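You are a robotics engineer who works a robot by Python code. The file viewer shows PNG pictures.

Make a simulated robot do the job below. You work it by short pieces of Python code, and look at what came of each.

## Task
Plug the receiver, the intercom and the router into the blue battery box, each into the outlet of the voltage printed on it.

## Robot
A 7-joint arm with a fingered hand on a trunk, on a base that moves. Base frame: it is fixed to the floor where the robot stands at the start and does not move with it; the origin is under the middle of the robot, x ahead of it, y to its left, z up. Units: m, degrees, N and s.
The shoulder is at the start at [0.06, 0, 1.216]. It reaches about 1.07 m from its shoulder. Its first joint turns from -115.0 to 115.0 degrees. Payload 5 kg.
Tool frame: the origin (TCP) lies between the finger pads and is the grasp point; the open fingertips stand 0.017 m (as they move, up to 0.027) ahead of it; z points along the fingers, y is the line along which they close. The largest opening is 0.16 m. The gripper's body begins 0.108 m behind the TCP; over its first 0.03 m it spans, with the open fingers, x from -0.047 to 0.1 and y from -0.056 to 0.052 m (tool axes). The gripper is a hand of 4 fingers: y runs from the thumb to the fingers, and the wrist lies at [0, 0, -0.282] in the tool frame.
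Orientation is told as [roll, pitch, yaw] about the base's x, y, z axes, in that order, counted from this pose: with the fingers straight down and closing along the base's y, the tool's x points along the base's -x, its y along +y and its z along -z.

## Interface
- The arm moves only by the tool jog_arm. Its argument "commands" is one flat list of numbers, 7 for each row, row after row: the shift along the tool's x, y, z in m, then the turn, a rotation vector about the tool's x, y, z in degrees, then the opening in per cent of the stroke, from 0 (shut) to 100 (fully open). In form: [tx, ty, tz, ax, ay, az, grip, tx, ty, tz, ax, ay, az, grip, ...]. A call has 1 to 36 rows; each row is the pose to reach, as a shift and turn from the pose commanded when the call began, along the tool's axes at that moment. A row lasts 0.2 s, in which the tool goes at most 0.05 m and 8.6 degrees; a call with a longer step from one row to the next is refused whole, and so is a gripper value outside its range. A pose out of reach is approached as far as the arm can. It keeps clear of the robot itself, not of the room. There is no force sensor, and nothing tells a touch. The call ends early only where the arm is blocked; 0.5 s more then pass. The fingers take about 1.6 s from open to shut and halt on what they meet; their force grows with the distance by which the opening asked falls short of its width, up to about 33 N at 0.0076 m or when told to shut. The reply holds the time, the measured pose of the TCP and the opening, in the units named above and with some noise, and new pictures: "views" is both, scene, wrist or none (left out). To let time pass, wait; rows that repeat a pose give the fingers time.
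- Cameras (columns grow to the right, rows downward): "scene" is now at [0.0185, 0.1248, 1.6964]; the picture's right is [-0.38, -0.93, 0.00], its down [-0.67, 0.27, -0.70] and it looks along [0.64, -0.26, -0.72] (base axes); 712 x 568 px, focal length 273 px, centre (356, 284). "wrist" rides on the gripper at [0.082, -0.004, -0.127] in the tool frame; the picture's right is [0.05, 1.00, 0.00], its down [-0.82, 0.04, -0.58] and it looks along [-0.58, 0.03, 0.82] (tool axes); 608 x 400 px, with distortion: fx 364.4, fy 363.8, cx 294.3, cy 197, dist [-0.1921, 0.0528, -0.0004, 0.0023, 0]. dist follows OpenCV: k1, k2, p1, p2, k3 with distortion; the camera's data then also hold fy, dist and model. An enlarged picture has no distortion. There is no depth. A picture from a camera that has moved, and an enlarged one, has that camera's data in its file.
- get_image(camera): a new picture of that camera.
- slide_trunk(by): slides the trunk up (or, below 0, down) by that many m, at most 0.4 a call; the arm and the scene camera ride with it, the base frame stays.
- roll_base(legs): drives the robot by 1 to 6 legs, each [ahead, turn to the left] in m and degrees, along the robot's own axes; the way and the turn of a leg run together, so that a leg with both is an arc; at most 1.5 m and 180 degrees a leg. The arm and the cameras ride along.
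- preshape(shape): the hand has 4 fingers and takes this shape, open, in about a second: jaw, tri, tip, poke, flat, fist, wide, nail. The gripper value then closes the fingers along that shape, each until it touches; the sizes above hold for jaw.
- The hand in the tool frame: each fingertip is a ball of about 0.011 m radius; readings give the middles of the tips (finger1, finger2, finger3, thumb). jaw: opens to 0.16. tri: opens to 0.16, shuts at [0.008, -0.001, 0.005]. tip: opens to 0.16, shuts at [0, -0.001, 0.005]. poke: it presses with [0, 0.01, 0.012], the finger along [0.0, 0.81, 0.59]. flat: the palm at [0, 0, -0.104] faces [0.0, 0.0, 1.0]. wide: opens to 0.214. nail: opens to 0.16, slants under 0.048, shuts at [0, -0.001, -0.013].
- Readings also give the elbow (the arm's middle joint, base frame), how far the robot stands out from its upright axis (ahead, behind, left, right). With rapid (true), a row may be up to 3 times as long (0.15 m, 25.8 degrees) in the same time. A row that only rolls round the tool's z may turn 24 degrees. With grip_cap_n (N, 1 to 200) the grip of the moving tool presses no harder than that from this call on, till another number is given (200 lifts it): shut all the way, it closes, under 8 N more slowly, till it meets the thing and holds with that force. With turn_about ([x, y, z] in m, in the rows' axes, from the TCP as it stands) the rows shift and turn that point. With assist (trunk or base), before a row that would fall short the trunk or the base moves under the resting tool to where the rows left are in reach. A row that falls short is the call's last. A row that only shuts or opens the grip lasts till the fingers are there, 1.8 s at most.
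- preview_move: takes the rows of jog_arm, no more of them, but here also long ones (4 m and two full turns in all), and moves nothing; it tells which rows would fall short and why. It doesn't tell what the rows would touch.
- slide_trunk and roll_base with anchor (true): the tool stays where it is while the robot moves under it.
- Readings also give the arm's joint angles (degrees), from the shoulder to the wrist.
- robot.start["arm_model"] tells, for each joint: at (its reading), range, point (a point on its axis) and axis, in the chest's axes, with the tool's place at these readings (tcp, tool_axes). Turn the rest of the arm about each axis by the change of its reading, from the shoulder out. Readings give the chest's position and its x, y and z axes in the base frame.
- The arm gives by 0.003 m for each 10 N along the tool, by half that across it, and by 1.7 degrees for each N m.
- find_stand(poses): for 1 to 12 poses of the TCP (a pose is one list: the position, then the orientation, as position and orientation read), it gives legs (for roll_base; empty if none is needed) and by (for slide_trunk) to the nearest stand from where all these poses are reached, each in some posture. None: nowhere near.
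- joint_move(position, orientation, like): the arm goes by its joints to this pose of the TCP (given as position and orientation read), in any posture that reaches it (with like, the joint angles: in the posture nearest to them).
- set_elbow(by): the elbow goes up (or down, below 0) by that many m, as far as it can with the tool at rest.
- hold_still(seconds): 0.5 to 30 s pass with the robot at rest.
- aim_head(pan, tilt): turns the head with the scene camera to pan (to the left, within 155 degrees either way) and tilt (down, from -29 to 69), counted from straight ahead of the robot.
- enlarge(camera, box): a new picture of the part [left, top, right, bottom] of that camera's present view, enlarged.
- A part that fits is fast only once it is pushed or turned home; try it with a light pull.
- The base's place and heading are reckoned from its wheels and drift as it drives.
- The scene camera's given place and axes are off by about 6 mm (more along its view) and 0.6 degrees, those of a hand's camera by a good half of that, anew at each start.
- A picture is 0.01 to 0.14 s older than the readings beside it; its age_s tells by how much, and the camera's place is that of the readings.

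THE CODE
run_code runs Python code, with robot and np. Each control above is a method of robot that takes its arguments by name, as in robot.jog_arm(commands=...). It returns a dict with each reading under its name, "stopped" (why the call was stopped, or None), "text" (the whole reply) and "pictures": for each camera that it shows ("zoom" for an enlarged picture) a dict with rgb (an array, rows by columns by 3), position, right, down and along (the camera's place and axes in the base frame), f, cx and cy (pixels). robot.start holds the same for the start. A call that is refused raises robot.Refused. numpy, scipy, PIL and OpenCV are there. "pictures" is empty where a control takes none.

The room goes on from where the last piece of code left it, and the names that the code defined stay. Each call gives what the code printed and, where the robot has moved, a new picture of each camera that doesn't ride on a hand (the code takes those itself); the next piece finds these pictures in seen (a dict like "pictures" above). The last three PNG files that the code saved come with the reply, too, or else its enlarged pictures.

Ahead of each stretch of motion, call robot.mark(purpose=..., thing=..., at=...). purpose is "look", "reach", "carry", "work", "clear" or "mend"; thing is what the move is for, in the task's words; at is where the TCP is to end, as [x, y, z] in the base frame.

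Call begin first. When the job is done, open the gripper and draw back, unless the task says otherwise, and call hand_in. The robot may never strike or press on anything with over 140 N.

Request:
begin()

```text
The code runs in /workdir/runs/start0.
t: 0.0
position: [0.4685, -0.0186, 1.1728]
orientation: [0.0, 0.0, 0.1]
grip_width: 0.16
shape: jaw
fingertips: [[0.0301, 0.09, 0.0073], [0.0, 0.0897, 0.0073], [-0.0303, 0.0904, 0.007], [-0.0001, -0.0924, 0.0044]]
joint angles: [16.9, 0.3, 14.3, 117.5, -20.5, 73.4, -112.9]
elbow: [0.1035, -0.004, 1.6055]
trunk travel left (down, up): [-0.825, 0.165]
robot x, y, heading: [-0.0008, 0.0001, -0.1]
stands out: [0.527, 0.302, 0.345, 0.345]
chest position: [0.0005, -0.0004, 1.2166]
chest axes: [[1.0, 0.0, 0.0], [0.0, 1.0, -0.0001], [0.0, 0.0001, 1.0]]
head pan, tilt: [-22.1, 45.9]
at 0 s; pictures: scene
```

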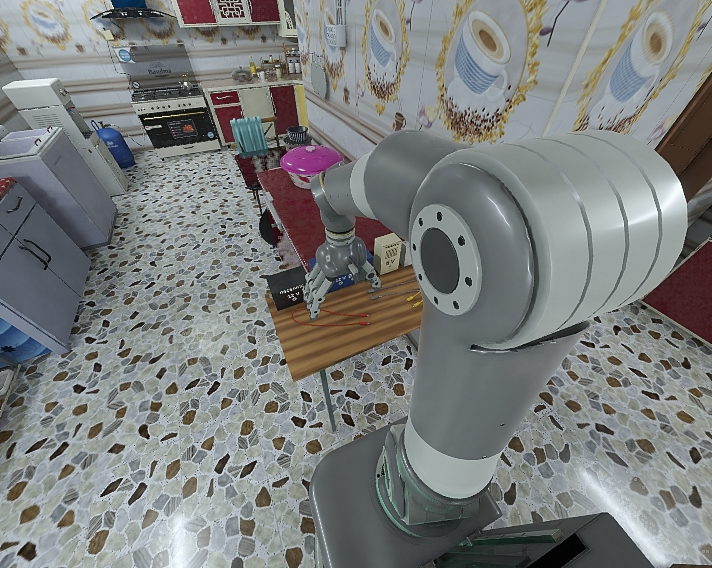

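```python
from PIL import Image
print(robot.start.keys())
print(robot.start['arm_model'])
r=robot.enlarge(camera='scene',box=[255,220,435,380])
Image.fromarray(r['pictures']['zoom']['rgb']).save('a.png')
r=robot.get_image(camera='wrist')
print({k:v for k,v in r['pictures']['wrist'].items() if k!='rgb'})
Image.fromarray(r['pictures']['wrist']['rgb']).save('b.png')
print(r['text'])
```

```text
dict_keys(['stopped', 'text', 't', 'position', 'orientation', 'grip_width', 'shape', 'fingertips', 'joint angles', 'elbow', 'trunk travel left (down, up)', 'robot x, y, heading', 'stands out', 'chest position', 'chest axes', 'head pan, tilt', 'pictures', 'arm_model'])
{'at': [16.86, 0.26, 14.34, 117.45, -20.51, 73.36, -112.91], 'range': [[-112.0, 112.0], [-18.0, 155.0], [-147.0, 147.0], [2.0, 147.0], [-164.0, 164.0], [-164.0, 164.0], [-172.0, 172.0]], 'point': [[0.06, -0.0001, -0.0999], [0.06, -0.0001, 0.0001], [0.0605, -0.0002, 0.1161], [0.1011, -0.0023, 0.3868], [0.2308, -0.008, 0.3633], [0.4672, -0.0183, 0.239], [0.4672, -0.0183, 0.169]], 'axis': [[0.0, 0.0001, -1.0], [0.2901, 0.957, 0.0001], [0.0043, -0.0014, 1.0], [0.044, 0.999, 0.0012], [0.8845, -0.0384, -0.4649], [0.3372, 0.7976, -0.5001], [0.0001, 0.0, -1.0]], 'slides': [False, False, False, False, False, False, False], 'tcp': [0.4672, -0.0183, -0.0427], 'tool_axes': [[-1.0, 0.0001, -0.0001], [0.0001, 1.0, 0.0], [0.0001, 0.0, -1.0]]}
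{'position': array([ 0.3871, -0.0218,  1.3004]), 'right': array([-5.190e-02,  9.987e-01, -4.000e-04]), 'down': array([0.8154, 0.0426, 0.5774]), 'along': array([ 0.5766,  0.0297, -0.8165]), 'f': 364.4, 'cx': 294.3, 'cy': 197.0, 'fy': 363.8, 'dist': array([-0.1921,  0.0528, -0.0004,  0.0023,  0.    ]), 'model': 'radial', 'age_s': 0.045}
taken
at 0 s; pictures: a.png, b.png
```

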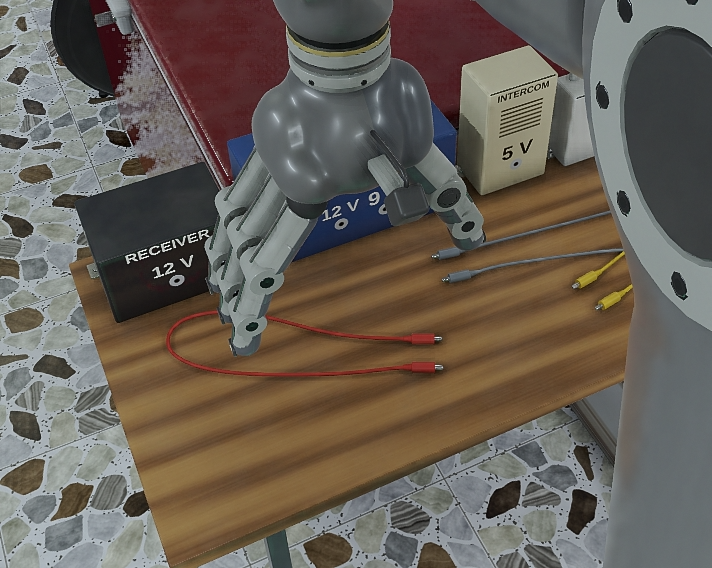

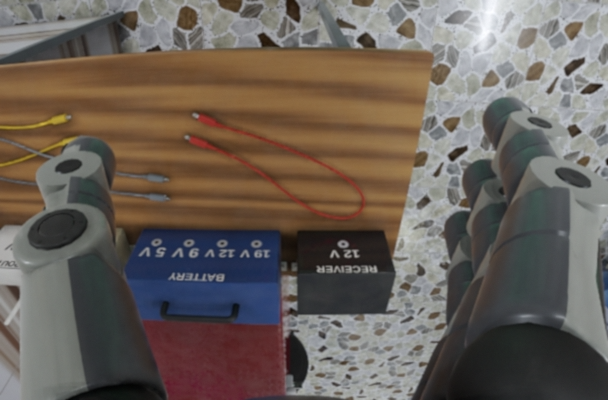

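```python
import numpy as np, cv2, pickle
def sv(p,name):
    Image.fromarray(p['rgb']).save(name)
def zoom(cam,box,name=None):
    r=robot.enlarge(camera=cam,box=list(map(float,box)))
    p=r['pictures']['zoom']
    if name: sv(p,name)
    return p
def info(p): return {k:(np.round(v,4).tolist() if isinstance(v,np.ndarray) else v) for k,v in p.items() if k!='rgb'}
w0a=zoom('wrist',[110,200,300,330],'a.png'); print(info(w0a), w0a['rgb'].shape)
w0b=zoom('wrist',[0,90,230,240],'b.png'); print(info(w0b))
s0a=zoom('scene',[350,225,430,315],'c.png'); print(info(s0a), s0a['rgb'].shape)
```

```text
{'position': [0.3871, -0.0218, 1.3004], 'right': [-0.0519, 0.9987, -0.0004], 'down': [0.8154, 0.0426, 0.5774], 'along': [0.5766, 0.0297, -0.8165], 'f': 1019.0, 'cx': 576.8, 'cy': -8.5, 'age_s': 0.045} (397, 608, 3)
{'position': [0.3871, -0.0218, 1.3004], 'right': [-0.0519, 0.9987, -0.0004], 'down': [0.8154, 0.0426, 0.5774], 'along': [0.5766, 0.0297, -0.8165], 'f': 790.7, 'cx': 748.5, 'cy': 280.0, 'age_s': 0.045}
{'position': [0.0185, 0.1248, 1.6964], 'right': [-0.3768, -0.9263, 0.0001], 'down': [-0.6653, 0.2706, -0.6958], 'along': [0.6445, -0.2622, -0.7182], 'f': 1725.4, 'cx': 141.4, 'cy': 372.4, 'age_s': 0.034} (568, 712, 3)
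at 0 s; pictures: a.png, b.png, c.png
```

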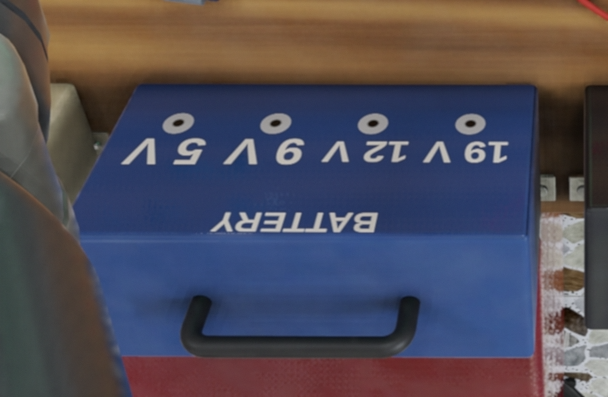

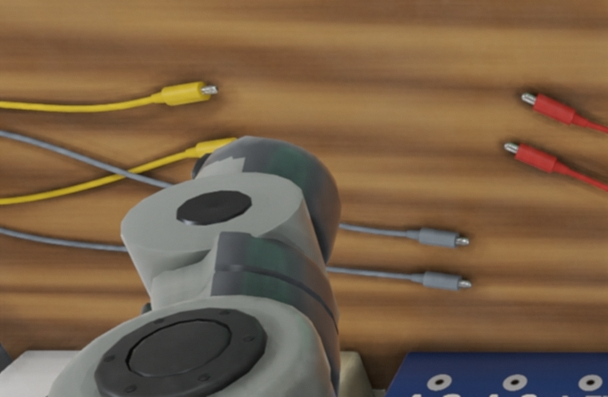

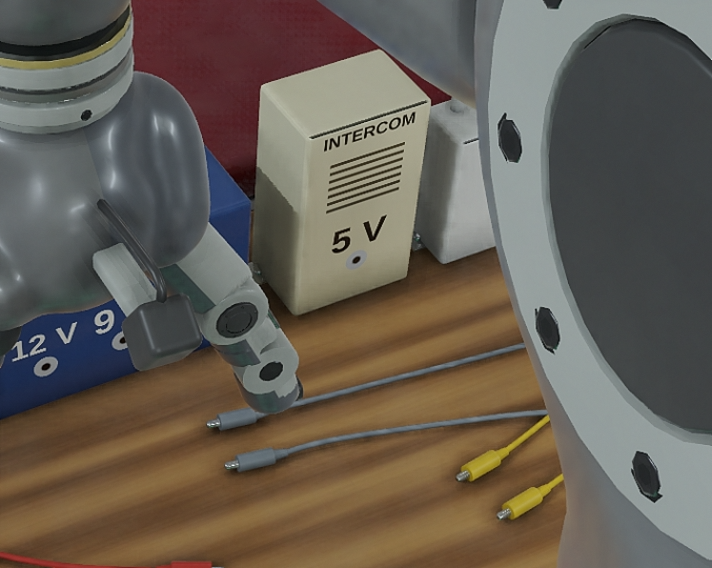

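```python
def ray(p,uv):
    u,v=uv
    if 'dist' in p and p.get('dist') is not None:
        K=np.array([[p['f'],0,p['cx']],[0,p['fy'],p['cy']],[0,0,1]])
        x,y=cv2.undistortPoints(np.array([[[u,v]]],float),K,np.array(p['dist']))[0,0]
    else:
        x=(u-p['cx'])/p['f']; y=(v-p['cy'])/p['f']
    d=np.array(p['along'])+x*np.array(p['right'])+y*np.array(p['down'])
    return np.array(p['position']),d/np.linalg.norm(d)
def tri(*obs):
    A=np.zeros((3,3));b=np.zeros(3);rs=[ray(p,uv) for p,uv in obs]
    for o,d in rs:
        M=np.eye(3)-np.outer(d,d);A+=M;b+=M@o
    X=np.linalg.solve(A,b)
    return X,[round(float(np.linalg.norm(np.cross(X-o,d))),4) for o,d in rs]
def onz(p,uv,z):
    o,d=ray(p,uv);return o+d*(z-o[2])/d[2]
def onplane(p,uv,P,n):
    o,d=ray(p,uv);return o+d*((np.array(P)-o)@n)/(d@n)
def proj(p,X):
    q=np.array(X)-np.array(p['position'])
    x=q@p['right']/(q@p['along']);y=q@p['down']/(q@p['along'])
    if p.get('dist') is not None:
        k1,k2,p1,p2,k3=p['dist'];r2=x*x+y*y
        s=1+k1*r2+k2*r2*r2
        x,y=x*s+2*p1*x*y+p2*(r2+2*x*x),y*s+p1*(r2+2*y*y)+2*p2*x*y
        return np.array([p['cx']+p['f']*x,p['cy']+p['fy']*y])
    return np.array([p['cx']+p['f']*x,p['cy']+p['f']*y])
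np.set_printoptions(precision=4,suppress=True)
print('12V',tri((s0a,(45,366)),(w0a,(373,124))))
print('grey far tip',tri((s0a,(208,425)),(w0b,(470,285))))
print('grey near tip',tri((s0a,(226,467)),(w0b,(469,241))))
print('yel near tip',tri((s0a,(498,516)),(w0b,(217,90))))
s0b=zoom('scene',[265,262,385,342],'a.png')
w0c=zoom('wrist',[170,90,400,260],'b.png')
w0d=zoom('wrist',[0,200,130,300],'c.png')
```

```text
12V (array([ 0.7642, -0.1113,  0.8972]), [0.0002, 0.0002])
grey far tip (array([ 0.7666, -0.228 ,  0.7878]), [0.003, 0.003])
grey near tip (array([ 0.7172, -0.2188,  0.7988]), [0.0036, 0.0036])
yel near tip (array([ 0.6111, -0.3735,  0.7919]), [0.0041, 0.0041])
at 0 s; pictures: a.png, b.png, c.png
```

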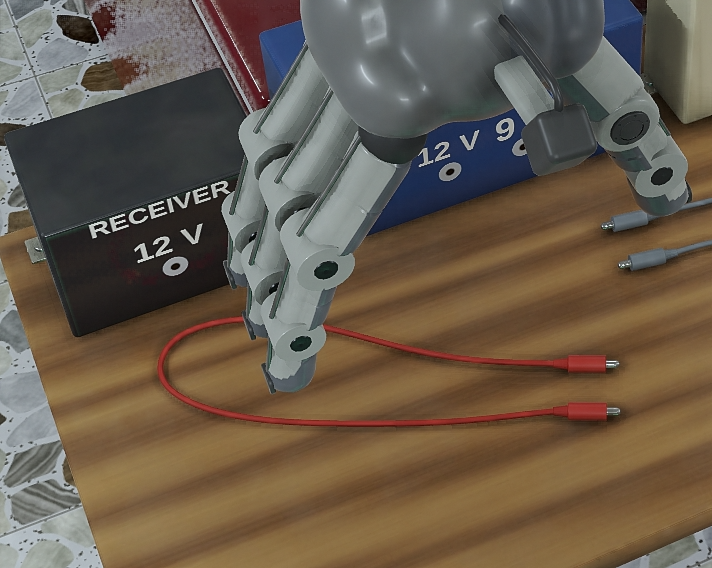

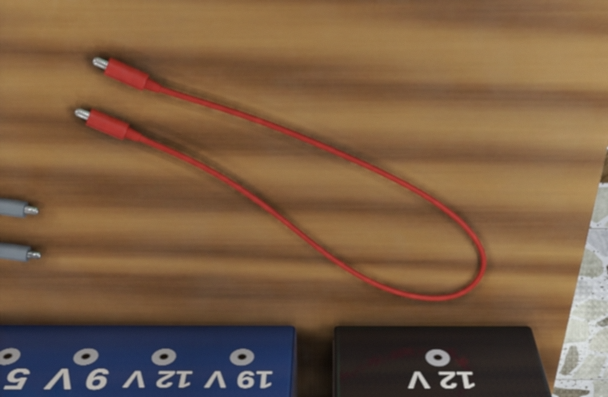

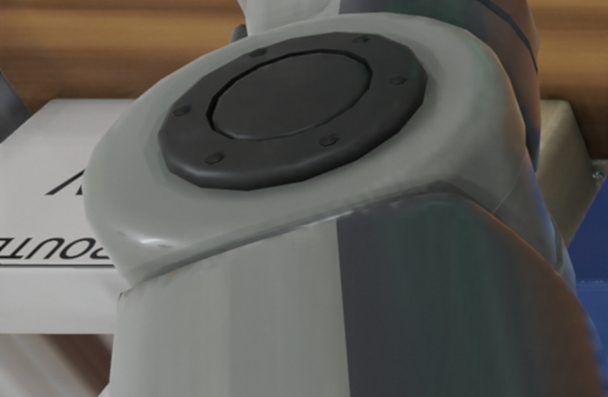

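```python
w0=robot.get_image(camera='wrist')['pictures']['wrist']
s0=robot.get_image(camera='scene')['pictures']['scene']
s0c=zoom('scene',[270,345,345,440],'a.png')
w0e=zoom('wrist',[310,0,460,100],'b.png')
print('red near tip',tri((s0b,(620,411)),(w0c,(94,62))))
print('red far tip',tri((s0b,(619,364)),(w0c,(77,113))))
print('rec socket',tri((s0b,(175,266)),(w0c,(438,357))))
print('rec corner',tri((s0b,(77,337)),(w0c,(531,327))))
```

```text
red near tip (array([ 0.5985, -0.1652,  0.8013]), [0.004, 0.004])
red far tip (array([ 0.6373, -0.1819,  0.7977]), [0.0041, 0.0041])
rec socket (array([0.7943, 0.0812, 0.8515]), [0.0014, 0.0014])
rec corner (array([0.7912, 0.1573, 0.8147]), [0.0026, 0.0026])
at 0 s; pictures: a.png, b.png
```

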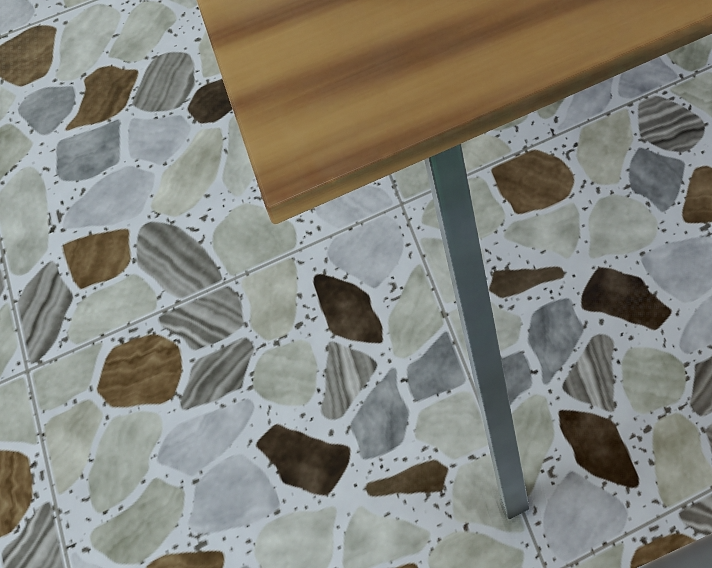

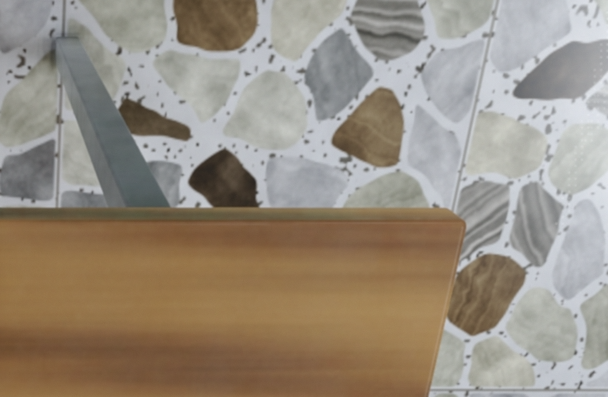

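```python
print('corner',tri((s0c,(267,210)),(w0e,(466,223))))
print('leg foot',tri((s0c,(518,514)),(w0e,(66,38))))
for zt in (0.78,0.80):
    print('zt',zt)
    print(' batt front bottom', onz(w0a,(135,85),zt), onz(w0a,(537,86),zt))
    a=onz(w0a,(135,85),zt); b=onz(w0a,(537,86),zt)
    t=(b-a)/np.linalg.norm(b-a); n=np.array([t[1],-t[0],0]); print(' n',n,np.degrees(np.arctan2(n[1],n[0])))
    for nm,uv in dict(v5=(178,123),v9=(276,123),v12=(373,124),v19=(470,124),topL=(75,237),topR=(536,235)).items():
        print(' ',nm,onplane(w0a,uv,a,n))
    a2=onz(w0c,(335,326),zt); b2=onz(w0c,(531,327),zt); print(' rec',a2,b2,onplane(w0c,(438,357),a2,n))
    a3=onz(s0a,(297,316),zt); b3=onz(s0a,(407,277),zt); print(' int',a3,b3,onplane(s0a,(357,260),a3,n),onplane(s0a,(310,137),a3,n))
    print(' router corner',onz(s0a,(443,264),zt), onz(w0d,(47,99),zt))
    for nm,(p,uv1,uv2,uv3) in dict(redN=(w0c,(94,62),(108,67),(147,83)),redF=(w0c,(77,113),(89,118),(127,133)),greyN=(w0b,(469,241),(457,240),(419,237)),greyF=(w0b,(470,285),(458,283),(423,279)),yelN=(w0b,(217,90),(203,91),(163,96))).items():
        A,B,C=[onz(p,u,zt+0.006) for u in (uv1,uv2,uv3)]
        print(' ',nm,A,B,C,np.linalg.norm(A-B).round(4),np.linalg.norm(B-C).round(4),np.degrees(np.arctan2(*(A-C)[[1,0]])).round(1))
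```

```text
corner (array([0.4869, 0.1724, 0.7993]), [0.005, 0.005])
leg foot (array([0.5077, 0.063 , 0.0204]), [0.0071, 0.0071])
zt 0.78
 batt front bottom [ 0.8465 -0.2941  0.78  ] [ 0.8334 -0.0255  0.78  ]
 n [0.9988 0.049  0.    ] 2.8076431019352515
  v5 [ 0.8445 -0.2535  0.8171]
  v9 [ 0.8415 -0.191   0.8169]
  v12 [ 0.8384 -0.1289  0.8176]
  v19 [ 0.8354 -0.067   0.8174]
  topL [ 0.8459 -0.2814  0.9113]
  topR [ 0.8332 -0.0219  0.9091]
 rec [0.8312 0.0075 0.78  ] [0.8237 0.171  0.78  ] [0.8272 0.0892 0.8175]
 int [ 0.8516 -0.3424  0.78  ] [ 0.8588 -0.4411  0.78  ] [ 0.854 -0.391  0.819] [ 0.8515 -0.3399  0.9531]
 router corner [ 0.8615 -0.4745  0.78  ] [ 0.8616 -0.6228  0.78  ]
  redN [ 0.6056 -0.1654  0.786 ] [ 0.6086 -0.1565  0.786 ] [ 0.6187 -0.1315  0.786 ] 0.0094 0.027 -111.1
  redF [ 0.6434 -0.1813  0.786 ] [ 0.6468 -0.1735  0.786 ] [ 0.657  -0.1483  0.786 ] 0.0085 0.0272 -112.4
  greyN [ 0.7249 -0.2199  0.786 ] [ 0.7244 -0.229   0.786 ] [ 0.7232 -0.2577  0.786 ] 0.0091 0.0287 87.5
  greyF [ 0.7669 -0.2255  0.786 ] [ 0.7654 -0.2348  0.786 ] [ 0.7629 -0.262   0.786 ] 0.0094 0.0273 83.8
  yelN [ 0.6109 -0.3729  0.786 ] [ 0.6122 -0.3827  0.786 ] [ 0.6172 -0.4113  0.786 ] 0.0099 0.029 99.3
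zt 0.8
 batt front bottom [ 0.8289 -0.2836  0.8   ] [ 0.8162 -0.0253  0.8   ]
 n [0.9988 0.049  0.    ] 2.8076431019352546
  v5 [ 0.827  -0.2446  0.8357]
  v9 [ 0.824  -0.1845  0.8355]
  v12 [ 0.8211 -0.1248  0.8361]
  v19 [ 0.8182 -0.0653  0.8359]
  topL [ 0.8283 -0.2714  0.9263]
  topR [ 0.816  -0.0219  0.9241]
 rec [0.8141 0.0064 0.8   ] [0.807  0.1636 0.8   ] [0.8103 0.085  0.8361]
 int [ 0.8335 -0.3322  0.8   ] [ 0.8405 -0.4288  0.8   ] [ 0.8358 -0.3798  0.8382] [ 0.8333 -0.3298  0.9693]
 router corner [ 0.8431 -0.4615  0.8   ] [ 0.8434 -0.5997  0.8   ]
  redN [ 0.5971 -0.1599  0.806 ] [ 0.6    -0.1513  0.806 ] [ 0.6097 -0.1272  0.806 ] 0.009 0.026 -111.1
  redF [ 0.6335 -0.1751  0.806 ] [ 0.6367 -0.1676  0.806 ] [ 0.6465 -0.1434  0.806 ] 0.0082 0.0262 -112.4
  greyN [ 0.7117 -0.2122  0.806 ] [ 0.7113 -0.221   0.806 ] [ 0.7101 -0.2485  0.806 ] 0.0087 0.0276 87.5
  greyF [ 0.7521 -0.2176  0.806 ] [ 0.7507 -0.2265  0.806 ] [ 0.7483 -0.2526  0.806 ] 0.009 0.0263 83.8
  yelN [ 0.6022 -0.3593  0.806 ] [ 0.6034 -0.3687  0.806 ] [ 0.6083 -0.3961  0.806 ] 0.0095 0.0279 99.3
at 0 s; pictures: none, as the robot has not moved
```

```python
robot.mark(purpose='reach',thing='red cable plug',at=[0.604,-0.14,0.81])
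r=robot.preshape(shape='nail'); print(r['text'])
w1=robot.get_image(camera='wrist')['pictures']['wrist']; sv(w1,'a.png')
s1=zoom('scene',[270,225,400,335],'b.png')
```

```text
t: 0.9
position: [0.4685, -0.0185, 1.1728]
orientation: [0.0, 0.0, 0.1]
grip_width: 0.16
shape: nail
fingertips: [[0.0299, 0.1223, -0.0148], [0.0, 0.0897, 0.0073], [-0.0316, 0.1229, -0.0147], [-0.0006, -0.0929, 0.0039]]
joint angles: [16.9, 0.3, 14.3, 117.5, -20.5, 73.4, -112.9]
elbow: [0.1035, -0.004, 1.6055]
trunk travel left (down, up): [-0.825, 0.165]
robot x, y, heading: [-0.0008, 0.0001, -0.1]
stands out: [0.527, 0.302, 0.345, 0.345]
chest position: [0.0006, -0.0004, 1.2166]
chest axes: [[1.0, 0.0, 0.0], [0.0, 1.0, -0.0001], [0.0, 0.0001, 1.0]]
head pan, tilt: [-22.1, 45.9]
at 1 s; pictures: scene, a.png, b.png
```

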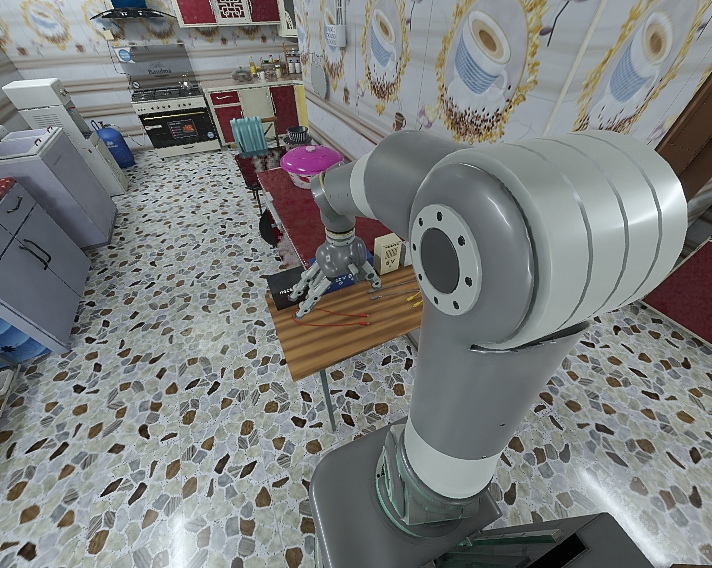

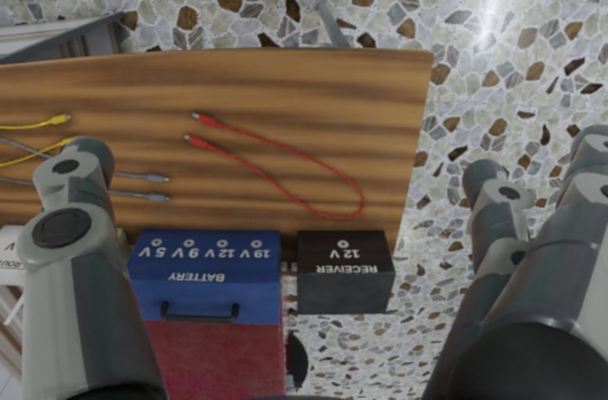

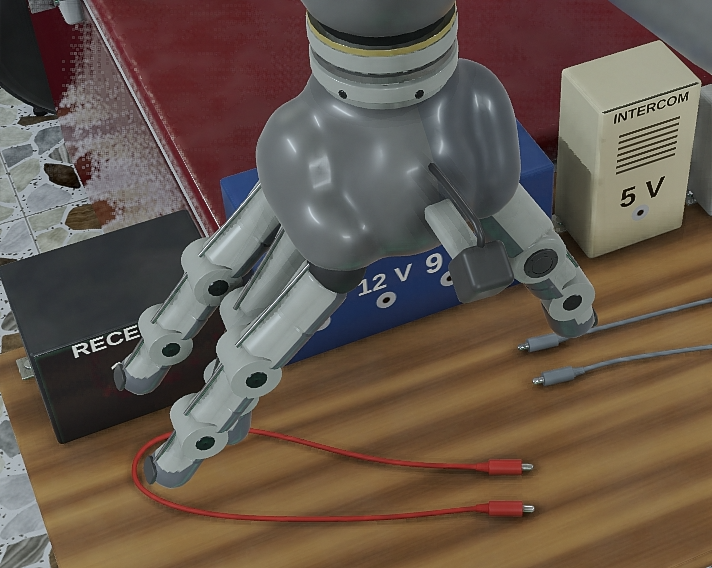

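```python
from scipy.spatial.transform import Rotation as Rot
from scipy.optimize import least_squares
AM=robot.start['arm_model']
R0=np.diag([-1.,1,-1])
def o2R(o): return Rot.from_euler('xyz',o,degrees=True).as_matrix()@R0
def R2o(R): return Rot.from_matrix(R@R0.T).as_euler('xyz',degrees=True)
def toolR(phi,th,rho,s):
    phi,th,rho=np.radians([phi,th,rho])
    f=np.array([np.cos(phi),np.sin(phi),0]);Z=np.array([0,0,1.])
    z=np.sin(th)*f-np.cos(th)*Z; x=s*(np.cos(th)*f+np.sin(th)*Z); y=np.cross(z,x)
    R=np.c_[x,y,z]
    return Rot.from_rotvec(f*(-s*rho)).as_matrix()@R
print(toolR(0,50,5,1)[:,1],toolR(0,50,5,-1)[:,1])
ax=np.array(AM['axis']);ax/=np.linalg.norm(ax,axis=1)[:,None];pt=np.array(AM['point']);q0=np.array(AM['at']);rng=np.array(AM['range'])
def fk(q,all=False):
    R=np.eye(3);t=np.zeros(3);P=[];A=[]
    for i in range(7):
        P.append(R@pt[i]+t);A.append(R@ax[i])
        Ri=Rot.from_rotvec(ax[i]*np.radians(q[i]-q0[i])).as_matrix()
        t=R@(pt[i]-Ri@pt[i])+t;R=R@Ri
    p=R@np.array(AM['tcp'])+t;Rt=R@np.array(AM['tool_axes']).T
    return (p,Rt,np.array(P),np.array(A)) if all else (p,Rt)
def ik(p,R,chest,qs,head=0,it=60):
    Rc=Rot.from_euler('z',head,degrees=True).as_matrix()
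    p=Rc.T@(np.array(p)-chest);R=Rc.T@R;q=np.array(qs,float)
    for k in range(it):
        pp,RR,P,A=fk(q,True)
        e=np.r_[p-pp,0.3*Rot.from_matrix(R@RR.T).as_rotvec()]
        if np.linalg.norm(e)<1e-4:break
        J=np.r_[np.cross(A,pp-P).T,0.3*A.T]
        dq=J.T@np.linalg.solve(J@J.T+1e-4*np.eye(6),e)
        dq=np.degrees(dq);m=np.abs(dq).max()
        if m>10:dq*=10/m
        q=np.clip(q+dq,rng[:,0],rng[:,1])
    return q,np.linalg.norm(e)
zoom('wrist',[175,100,235,160],'a.png')
zoom('scene',[350,312,380,336],'b.png')
wz=zoom('wrist',[20,120,130,260],'c.png')
```

```text
[ 0.     -0.9962  0.0872] [0.     0.9962 0.0872]
at 1 s; pictures: a.png, b.png, c.png
```

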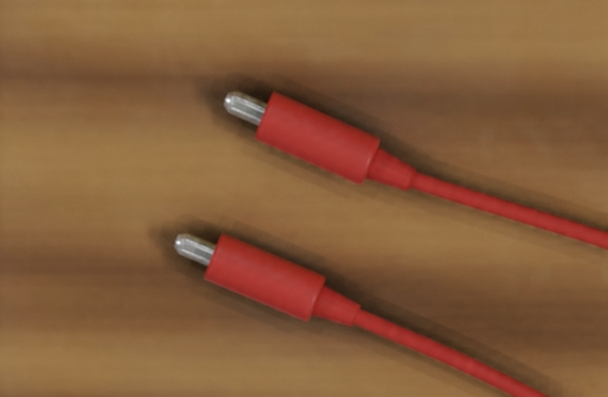

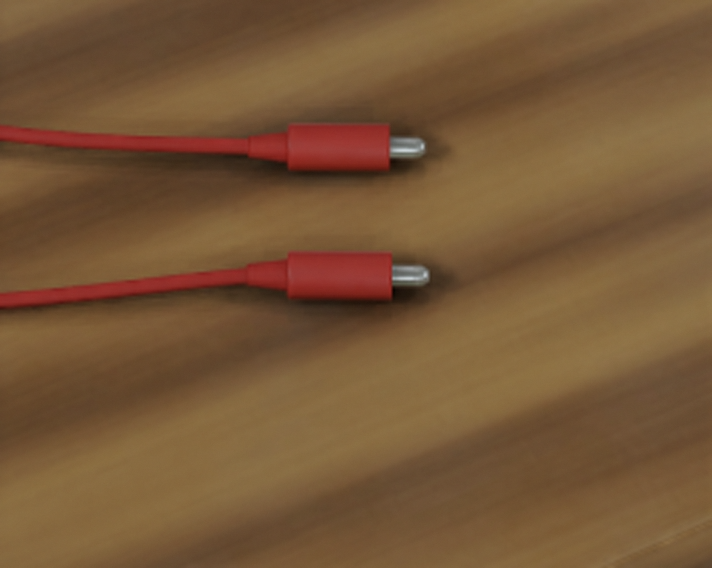

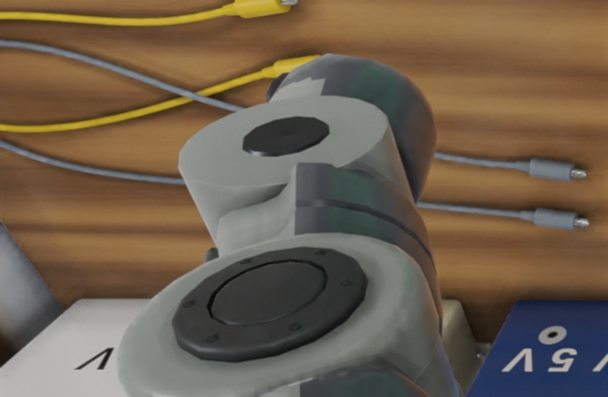

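```python
def interp(pa,Ra,pb,Rb,n):
    rv=Rot.from_matrix(Rb@Ra.T).as_rotvec()
    return [(pa+(pb-pa)*t,Rot.from_rotvec(rv*t).as_matrix()@Ra) for t in np.linspace(0,1,n+1)[1:]]
def track(poses,chest,q,head=0):
    qs=[];err=0
    for p,R in poses:
        q,e=ik(p,R,chest,q,head);qs.append(q);err=max(err,e)
    return np.array(qs),err
chest=np.array([0,0,1.2166])
rs=np.random.RandomState(0)
def sols(p,R,chest,head=0,j3=(0,)):
    out=[]
    for k in range(24):
        qs=np.array([0,40,rs.choice(j3),80,rs.uniform(-160,160),rs.choice([-70,70]),rs.uniform(-170,170)])
        q,e=ik(p,R,chest,qs,head)
        if e<1e-3 and abs(q[2])<45 and not any(np.abs(q[4:]-o[4:]).max()<45 for o in out): out.append(q)
    return out
for nm,p,R in [('redF B',(0.644,-0.15,0.81),toolR(-112,52,5,1)),('rec B',(0.79,0.085,0.836),toolR(3,52,5,1)),('12V B',(0.8,-0.125,0.836),toolR(3,52,5,1)),
               ('redF A',(0.644,-0.15,0.81),toolR(-112,47,5,-1)),('rec A',(0.79,0.085,0.836),toolR(3,47,5,-1)),('12V A',(0.8,-0.125,0.836),toolR(3,47,5,-1))]:
    print(nm,R2o(R).round(0))
    for q in sols(p,R,chest): print('   ',q.round(0))
```

```text
redF B [ 8. 52. 74.]
    [ -4.  80.   1.  57. 164. -95.  76.]
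    [ -24.   88.  -42.   57. -154.  -85.   52.]
    [ -10.   81.  -12.   57.  -59.   90. -164.]
rec B [   8.   52. -171.]
    [ -1.  62.  11. 101.  30. -43.  76.]
    [-45.  74. -43. 101. 160.  38. -48.]
12V B [   8.   52. -171.]
    [ 33.  66.  25.  98.   4. -34.  65.]
    [  3.  63. -13.  98. 147.  42. -84.]
    [  1.  63. -15.  98. -12. -43. 120.]
redF A [   7.  -47. -117.]
    [ -27.   81.  -39.   71. -164.  -67. -125.]
    [ -6.  73.  -3.  71. -67.  78.  37.]
    [  5.  74.  15.  71. 144. -89. -89.]
rec A [  7. -47.  -2.]
    [-24.  62. -22. 100. 153.  34. 122.]
    [-31.  65. -31. 100. -14. -37. -27.]
    [  22.   68.   36.  100.   33.  -37. -128.]
    [  28.   72.   43.  100. -164.   40.   22.]
12V A [  7. -47.  -2.]
    [ 39.  67.  29.  94. 164.  19.  61.]
    [  4.  62. -15.  94. -35. -38. -37.]
    [  44.   70.   37.   94.    8.  -18. -131.]
    [ 15.  61.  -1.  94. 130.  31. 112.]
at 1 s; pictures: none, as the robot has not moved
```

```python
def ik3(p,R,chest,qs,head=0,j3=0):
    Rc=Rot.from_euler('z',head,degrees=True).as_matrix()
    p=Rc.T@(np.array(p)-chest);R=Rc.T@R;q=np.array(qs,float);q[2]=j3;idx=[0,1,3,4,5,6]
    for k in range(80):
        pp,RR,P,A=fk(q,True)
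        e=np.r_[p-pp,0.3*Rot.from_matrix(R@RR.T).as_rotvec()]
        if np.linalg.norm(e)<1e-4:break
        J=np.r_[np.cross(A,pp-P).T,0.3*A.T][:,idx]
        dq=np.degrees(J.T@np.linalg.solve(J@J.T+1e-4*np.eye(6),e));m=np.abs(dq).max()
        if m>15:dq*=15/m
        q[idx]+=dq
    q=(q+180)%360-180
    return q,np.linalg.norm(e)
PO=[('redF B',(0.644,-0.15,0.81),toolR(-112,52,5,1),(150,-90,70)),('rec B',(0.79,0.085,0.836),toolR(3,52,5,1),(30,-40,70)),('12V B',(0.8,-0.125,0.836),toolR(3,52,5,1),(20,-40,70)),
    ('greyF A',(0.749,-0.246,0.81),toolR(84,47,5,-1),(-70,-70,-110)),('5V A',(0.805,-0.245,0.836),toolR(3,47,15,-1),(0,-30,-90)),('int A',(0.815,-0.38,0.836),toolR(3,47,15,-1),(0,-30,-90)),
    ('yel B',(0.65,-0.38,0.81),toolR(110,52,5,1),(-70,-70,70)),('rout B',(0.82,-0.53,0.836),toolR(3,52,5,1),(0,-40,70))]
for ch in [(0,0,1.2166),(0.13,0,1.2166),(0.13,-0.2,1.2166),(0.13,-0.2,1.33),(0.13,-0.3,1.3)]:
    print(ch)
    for nm,p,R,w in PO:
        q,e=ik3(p,R,np.array(ch),[0,60,0,80,*w]);print('  ',nm,q.round(0),round(e,3))
print(robot.find_stand(poses=[list(p)+list(R2o(R)) for nm,p,R,w in PO])['text'])
```

```text
(0, 0, 1.2166)
   redF B [ -4.  80.   0.  57. 165. -95.  76.] 0.0
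   rec B [-10.  61.   0. 101.  25. -40.  88.] 0.0
   12V B [ 13.  62.   0.  98.  -8. -38. 101.] 0.0
   greyF A [  34.  100.    0.    9. -105. -116.    8.] 0.057
   5V A [ 29.  68.   0.  79. -72. -38. -14.] 0.0
   int A [ 39.  79.   0.  53. -96. -47.  12.] 0.0
   yel B [  43.   93.    0.   22. -120. -124.  149.] 0.124
   rout B [  44.   94.    0.   22. -107.  -44. -171.] 0.0
(0.13, 0, 1.2166)
   redF B [ -5.  67.   0.  92. 154. -77.  85.] 0.0
   rec B [-13.  56.   0. 123.  30. -60.  99.] 0.0
   12V B [ 17.  56.   0. 120.  -2. -57. 100.] 0.0
   greyF A [  39.   83.    0.   47. -113. -102.  -14.] 0.0
   5V A [ 37.  59.   0. 103. -58. -46. -35.] 0.0
   int A [ 46.  66.   0.  82. -82. -49. -13.] 0.0
   yel B [  49.  106.    0.    0.  -93. -156.  176.] 0.039
   rout B [ 52.  74.   0.  66. -80. -44. 150.] 0.0
(0.13, -0.2, 1.2166)
   redF B [-24.  71.   0.  80. 176. -91.  92.] 0.0
   rec B [-37.  59.   0. 109.  59. -50.  85.] 0.0
   12V B [-11.  56.   0. 122.  28. -59.  99.] 0.0
   greyF A [  25.   69.    0.   81. -110.  -75.  -31.] 0.0
   5V A [ 14.  55.   0. 118. -21. -50. -52.] 0.0
   int A [ 30.  57.   0. 108. -46. -46. -41.] 0.0
   yel B [  37.   76.    0.   67. -120. -101.  136.] 0.0
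   rout B [ 39.  61.   0. 100. -39. -45. 114.] 0.0
(0.13, -0.2, 1.33)
   redF B [-24.  87.   0.  66. 175. -89.  92.] 0.0
   rec B [-37.  75.   0.  98.  57. -54.  91.] 0.0
   12V B [-11.  73.   0. 110.  30. -65. 102.] 0.0
   greyF A [  25.   84.    0.   68. -110.  -73.  -33.] 0.0
   5V A [ 14.  72.   0. 107. -16. -56. -54.] 0.0
   int A [ 30.  73.   0.  97. -40. -50. -47.] 0.0
   yel B [  37.   93.    0.   50. -120. -101.  136.] 0.0
   rout B [ 39.  77.   0.  89. -34. -48. 110.] 0.0
(0.13, -0.3, 1.3)
   redF B [ -32.   88.    0.   56. -173. -102.   97.] 0.0
   rec B [-46.  74.   0.  88.  73. -48.  76.] 0.0
   12V B [-25.  69.   0. 109.  42. -59.  99.] 0.0
   greyF A [  15.   77.    0.   80. -103.  -66.  -38.] 0.0
   5V A [  1.  67.   0. 113.  -2. -57. -55.] 0.0
   int A [ 18.  68.   0. 108. -24. -52. -52.] 0.0
   yel B [  29.   82.    0.   72. -119.  -86.  128.] 0.0
   rout B [ 29.  70.   0. 103. -17. -53. 103.] 0.0
legs: [[0.0, -45.0], [0.3182, 0.0], [0.0, 45.0]]
by: 0.0
at 1 s; pictures: scene
```

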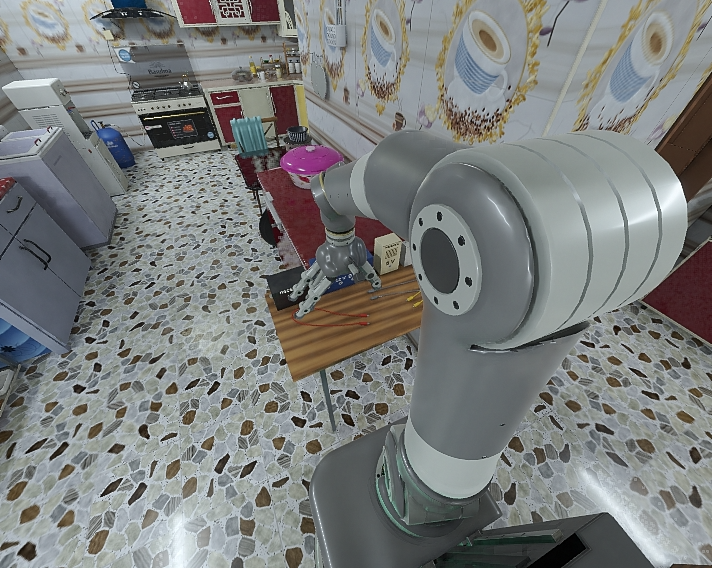

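```python
for i in range(4):
    p=robot.get_image(camera='wrist')['pictures']['wrist'];print(p['position'],p['along'],p['right'],p['age_s'])
Rg=toolR(-112,50,5,1)
for zz in (0.98,1.03):
  for j3 in (15,25):
    qg,e=ik3((0.62,-0.15,zz),Rg,chest,[0,60,0,80,150,-90,70],j3=j3);print(zz,qg.round(0),e)
    pa=fk(q0)[0]+chest;pb=fk(qg)[0]+chest
    for t in np.linspace(0,1,9):
        p,R=fk(q0+(qg-q0)*t);p=p+chest;u=(pb-pa)/np.linalg.norm(pb-pa);s=np.clip((p-pa)@u,0,np.linalg.norm(pb-pa))
        print('   ',p.round(3),round(np.linalg.norm(p-pa-s*u),3),R[:,2].round(2))
```

```text
[ 0.3871 -0.0218  1.3004] [ 0.5766  0.0299 -0.8165] [-0.0519  0.9987 -0.0002] 0.042
[ 0.3871 -0.0218  1.3004] [ 0.5766  0.0299 -0.8165] [-0.0519  0.9987 -0.0002] 0.042
[ 0.3871 -0.0218  1.3004] [ 0.5766  0.0299 -0.8165] [-0.0519  0.9987 -0.0002] 0.042
[ 0.3871 -0.0218  1.3004] [ 0.5766  0.0299 -0.8165] [-0.0519  0.9987 -0.0002] 0.042
0.98 [   6.   57.   15.   77.  160. -105.   82.] 5.706974193709988e-07
    [ 0.467 -0.018  1.174] 0.0 [ 0.  0. -1.]
    [0.594 0.043 1.174] 0.135 [ 0.3   0.21 -0.93]
    [0.714 0.065 1.197] 0.249 [ 0.59  0.27 -0.76]
    [0.81  0.034 1.215] 0.322 [ 0.79  0.14 -0.59]
    [ 0.861 -0.035  1.204] 0.339 [ 0.85 -0.13 -0.5 ]
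    [ 0.857 -0.112  1.157] 0.298 [ 0.73 -0.44 -0.53]
    [ 0.801 -0.165  1.088] 0.211 [ 0.44 -0.66 -0.61]
    [ 0.712 -0.176  1.022] 0.105 [ 0.05 -0.74 -0.67]
    [ 0.62 -0.15  0.98] 0.0 [-0.34 -0.69 -0.64]
0.98 [  12.   59.   25.   77.  156. -111.   88.] 1.8016659571036556e-05
    [ 0.467 -0.018  1.174] 0.0 [ 0.  0. -1.]
    [0.596 0.045 1.173] 0.137 [ 0.31  0.2  -0.93]
    [0.717 0.07  1.196] 0.254 [ 0.6   0.27 -0.76]
    [0.813 0.042 1.215] 0.328 [ 0.8   0.15 -0.58]
    [ 0.864 -0.027  1.204] 0.345 [ 0.86 -0.13 -0.49]
    [ 0.859 -0.105  1.156] 0.3 [ 0.74 -0.44 -0.52]
    [ 0.801 -0.159  1.086] 0.21 [ 0.44 -0.66 -0.61]
    [ 0.711 -0.172  1.02 ] 0.102 [ 0.04 -0.74 -0.68]
    [ 0.62 -0.15  0.98] 0.0 [-0.34 -0.69 -0.64]
1.03 [   6.   52.   15.   78.  163. -109.   81.] 3.4712787041214696e-06
    [ 0.467 -0.018  1.174] 0.0 [ 0.  0. -1.]
    [0.595 0.043 1.179] 0.136 [ 0.32  0.21 -0.93]
    [0.716 0.063 1.21 ] 0.249 [ 0.61  0.26 -0.74]
    [0.811 0.03  1.237] 0.319 [ 0.82  0.12 -0.56]
    [ 0.859 -0.043  1.235] 0.331 [ 0.87 -0.16 -0.47]
    [ 0.851 -0.121  1.194] 0.285 [ 0.73 -0.47 -0.49]
    [ 0.794 -0.172  1.13 ] 0.202 [ 0.43 -0.69 -0.59]
    [ 0.707 -0.179  1.069] 0.1 [ 0.04 -0.75 -0.66]
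    [ 0.62 -0.15  1.03] 0.0 [-0.34 -0.69 -0.64]
1.03 [  12.   54.   25.   78.  160. -114.   87.] 4.420927087513051e-05
    [ 0.467 -0.018  1.174] 0.0 [ 0.  0. -1.]
    [0.598 0.045 1.178] 0.138 [ 0.32  0.2  -0.92]
    [0.719 0.069 1.209] 0.254 [ 0.62  0.26 -0.74]
    [0.814 0.038 1.238] 0.325 [ 0.83  0.13 -0.55]
    [ 0.862 -0.034  1.235] 0.336 [ 0.88 -0.16 -0.45]
    [ 0.853 -0.114  1.193] 0.287 [ 0.74 -0.47 -0.48]
    [ 0.794 -0.166  1.127] 0.2 [ 0.43 -0.68 -0.59]
    [ 0.706 -0.175  1.066] 0.096 [ 0.04 -0.75 -0.66]
    [ 0.62 -0.15  1.03] 0.0 [-0.34 -0.69 -0.64]
at 1 s; pictures: none, as the robot has not moved
```

```python
for ch in [(0,0,1.2166),(0,0,1.35),(0.08,0,1.2166)]:
  for P in [(0.644,-0.15,0.81),(0.607,-0.134,0.81),(0.64,-0.15,0.92)]:
    print(ch,P)
    for j3 in (0,15,30,45,60):
        q,e=ik3(P,Rg,np.array(ch),[0,60,0,80,150,-90,70],j3=j3);pp,RR,PP,AA=fk(q,True);print('   ',q.round(0),round(e,3),(PP[3]+ch).round(2))
for z in (0.2,0.3,0.35):
    print(z,[onz(s0,uv,z).round(3) for uv in [(311,500),(318,465),(340,445),(400,419),(317,560)]])
```

```text
(0, 0, 1.2166) (0.644, -0.15, 0.81)
    [ -4.  79.   0.  59. 165. -93.  74.] 0.0 [0.45 0.03 1.25]
    [   4.   80.   15.   59.  154. -100.   83.] 0.0 [ 0.45 -0.02  1.25]
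    [  11.   83.   30.   59.  144. -110.   91.] 0.0 [ 0.44 -0.06  1.23]
    [  18.   88.   45.   59.  136. -122.   99.] 0.0 [ 0.44 -0.09  1.2 ]
    [  23.   94.   60.   59.  130. -136.  107.] 0.0 [ 0.43 -0.12  1.17]
(0, 0, 1.2166) (0.607, -0.134, 0.81)
    [ -5.  74.   0.  70. 163. -87.  78.] 0.0 [0.44 0.04 1.29]
    [  4.  75.  15.  70. 152. -96.  87.] 0.0 [ 0.44 -0.02  1.28]
    [  13.   79.   30.   70.  144. -107.   96.] 0.0 [ 0.44 -0.06  1.26]
    [  20.   85.   45.   70.  137. -121.  105.] 0.0 [ 0.43 -0.11  1.23]
    [  27.   93.   60.   70.  133. -138.  116.] 0.0 [ 0.42 -0.14  1.18]
(0, 0, 1.2166) (0.64, -0.15, 0.92)
    [ -4.  65.   0.  69. 167. -96.  73.] 0.0 [0.43 0.02 1.35]
    [   5.   66.   15.   69.  158. -104.   82.] 0.0 [ 0.43 -0.02  1.34]
    [  13.   69.   30.   69.  151. -114.   91.] 0.0 [ 0.43 -0.07  1.32]
    [  21.   74.   45.   69.  146. -127.  101.] 0.0 [ 0.43 -0.11  1.29]
    [  26.   82.   60.   69.  144. -144.  114.] 0.0 [ 0.42 -0.14  1.25]
(0, 0, 1.35) (0.644, -0.15, 0.81)
    [ -4. 101.   0.  33. 166. -96.  73.] 0.0 [0.43 0.02 1.24]
    [   1.  102.   15.   33.  152. -101.   79.] 0.0 [0.43 0.   1.23]
    [   6.  104.   30.   33.  139. -107.   83.] 0.0 [ 0.43 -0.02  1.23]
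    [  10.  107.   45.   33.  126. -113.   87.] 0.0 [ 0.42 -0.03  1.21]
    [  13.  110.   60.   33.  114. -120.   90.] 0.0 [ 0.41 -0.04  1.2 ]
(0, 0, 1.35) (0.607, -0.134, 0.81)
    [ -5.  94.   0.  51. 162. -87.  78.] 0.0 [0.44 0.04 1.29]
    [  2.  95.  15.  51. 149. -95.  85.] 0.0 [ 0.44 -0.    1.28]
    [   9.   97.   30.   51.  137. -104.   92.] 0.0 [ 0.44 -0.04  1.27]
    [  15.  102.   45.   51.  126. -114.   98.] 0.0 [ 0.43 -0.07  1.24]
    [  20.  108.   60.   51.  116. -126.  104.] 0.0 [ 0.41 -0.09  1.21]
(0, 0, 1.35) (0.64, -0.15, 0.92)
    [ -4.  81.   0.  58. 164. -92.  75.] 0.0 [0.45 0.03 1.37]
    [  4.  82.  15.  58. 152. -99.  83.] 0.0 [ 0.45 -0.02  1.36]
    [  11.   85.   30.   58.  143. -109.   91.] 0.0 [ 0.44 -0.06  1.35]
    [  18.   90.   45.   58.  134. -120.   98.] 0.0 [ 0.44 -0.09  1.32]
    [  23.   97.   60.   58.  127. -134.  106.] 0.0 [ 0.42 -0.12  1.28]
(0.08, 0, 1.2166) (0.644, -0.15, 0.81)
    [ -4.  69.   0.  82. 157. -81.  80.] 0.0 [0.52 0.03 1.32]
    [  6.  71.  15.  82. 148. -91.  90.] 0.0 [ 0.52 -0.03  1.31]
    [  16.   75.   30.   82.  140. -103.  100.] 0.0 [ 0.51 -0.09  1.29]
    [  26.   82.   45.   82.  135. -119.  110.] 0.0 [ 0.5  -0.14  1.24]
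    [  33.   92.   60.   82.  134. -140.  123.] 0.0 [ 0.48 -0.18  1.18]
(0.08, 0, 1.2166) (0.607, -0.134, 0.81)
    [ -6.  67.   0.  90. 156. -77.  83.] 0.0 [0.51 0.04 1.33]
    [  5.  68.  15.  90. 147. -87.  94.] 0.0 [ 0.51 -0.02  1.33]
    [  16.   72.   30.   90.  140. -101.  104.] 0.0 [ 0.51 -0.09  1.3 ]
    [  27.   80.   45.   90.  136. -118.  115.] 0.0 [ 0.5  -0.15  1.26]
    [  35.   91.   60.   90.  137. -142.  130.] 0.0 [ 0.47 -0.2   1.19]
(0.08, 0, 1.2166) (0.64, -0.15, 0.92)
    [ -4.  56.   0.  90. 161. -86.  77.] 0.0 [0.48 0.03 1.4 ]
    [  7.  57.  15.  90. 154. -94.  87.] 0.0 [ 0.48 -0.03  1.4 ]
    [  17.   61.   30.   90.  148. -105.   97.] 0.0 [ 0.48 -0.08  1.38]
    [  27.   67.   45.   90.  145. -120.  108.] 0.0 [ 0.48 -0.14  1.34]
    [  35.   77.   60.   90.  147. -141.  124.] 0.0 [ 0.47 -0.19  1.28]
0.2 [array([0.232, 0.248, 0.2  ]), array([0.344, 0.183, 0.2  ]), array([0.383, 0.06 , 0.2  ]), array([ 0.378, -0.267,  0.2  ]), array([0.047, 0.276, 0.2  ])]
0.3 [array([0.218, 0.239, 0.3  ]), array([0.322, 0.179, 0.3  ]), array([0.359, 0.065, 0.3  ]), array([ 0.354, -0.24 ,  0.3  ]), array([0.045, 0.265, 0.3  ])]
0.35 [array([0.211, 0.235, 0.35 ]), array([0.311, 0.177, 0.35 ]), array([0.346, 0.067, 0.35 ]), array([ 0.342, -0.227,  0.35 ]), array([0.044, 0.26 , 0.35 ])]
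at 1 s; pictures: none, as the robot has not moved
```

```python
robot.mark(purpose='reach',thing='red cable plug for the receiver',at=[0.646,-0.146,0.81])
r=robot.preshape(shape='tip');print(r['fingertips'])
Pg=np.array([0.65,-0.135,0.97])
qg,e=ik3(Pg,Rg,chest,[0,60,0,80,150,-90,70],j3=30);print(qg)
try:
    r=robot.joint_move(position=Pg.tolist(),orientation=R2o(Rg).tolist(),like=qg.tolist());print(r['text'])
    w2=robot.get_image(camera='wrist')['pictures']['wrist'];sv(w2,'a.png')
except robot.Refused as ex: print('refused',ex)
```

```text
[[0.0297, 0.1245, -0.0147], [0.0, 0.0897, 0.0073], [-0.0302, 0.1254, -0.0151], [-0.0006, -0.0929, 0.0039]]
[  11.4781   65.2357   30.       67.8955  156.1909 -118.7591   90.9149]
t: 8.9
position: [0.6515, -0.1353, 0.9693]
orientation: [8.0, 49.8, 74.3]
grip_width: 0.16
shape: tip
fingertips: [[0.0297, 0.1245, -0.0147], [0.0004, 0.0903, 0.0061], [-0.0302, 0.1254, -0.0151], [-0.0006, -0.0929, 0.0039]]
joint angles: [13.6, 66.5, 34.3, 67.8, 154.8, -122.3, 93.6]
elbow: [0.4241, -0.0634, 1.3397]
trunk travel left (down, up): [-0.825, 0.165]
robot x, y, heading: [-0.0008, 0.0001, -0.1]
stands out: [0.806, 0.302, 0.345, 0.345]
chest position: [0.0006, -0.0004, 1.2168]
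chest axes: [[1.0, 0.0, -0.0001], [0.0, 1.0, -0.0001], [0.0001, 0.0001, 1.0]]
head pan, tilt: [-22.1, 45.9]
at 9 s; pictures: scene, a.png
```

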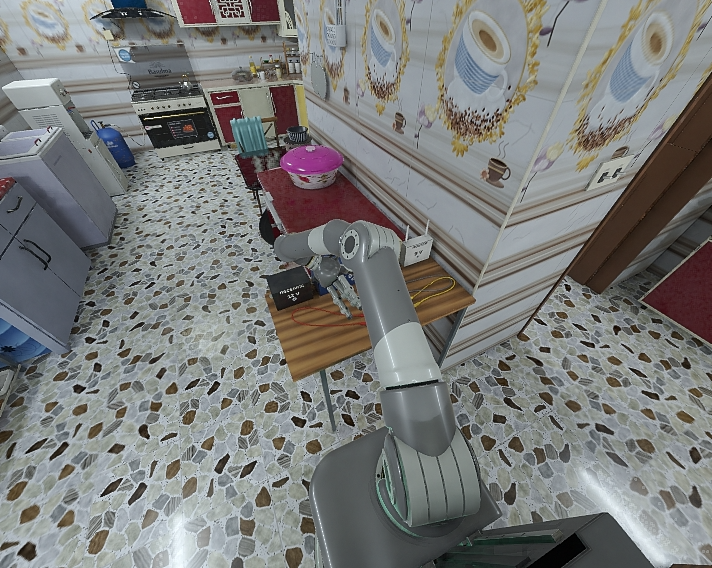

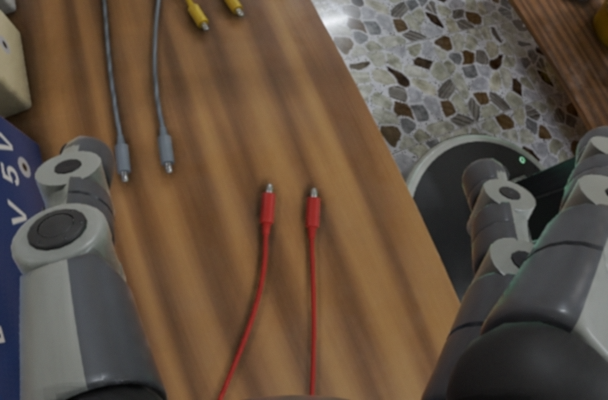

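```python
s2=seen['scene']
s2a=zoom('scene',[380,215,490,325],'a.png')
s2b=zoom('scene',[395,235,445,275],'b.png')
w2a=zoom('wrist',[90,125,350,260],'c.png')
```

```text
at 9 s; pictures: a.png, b.png, c.png
```

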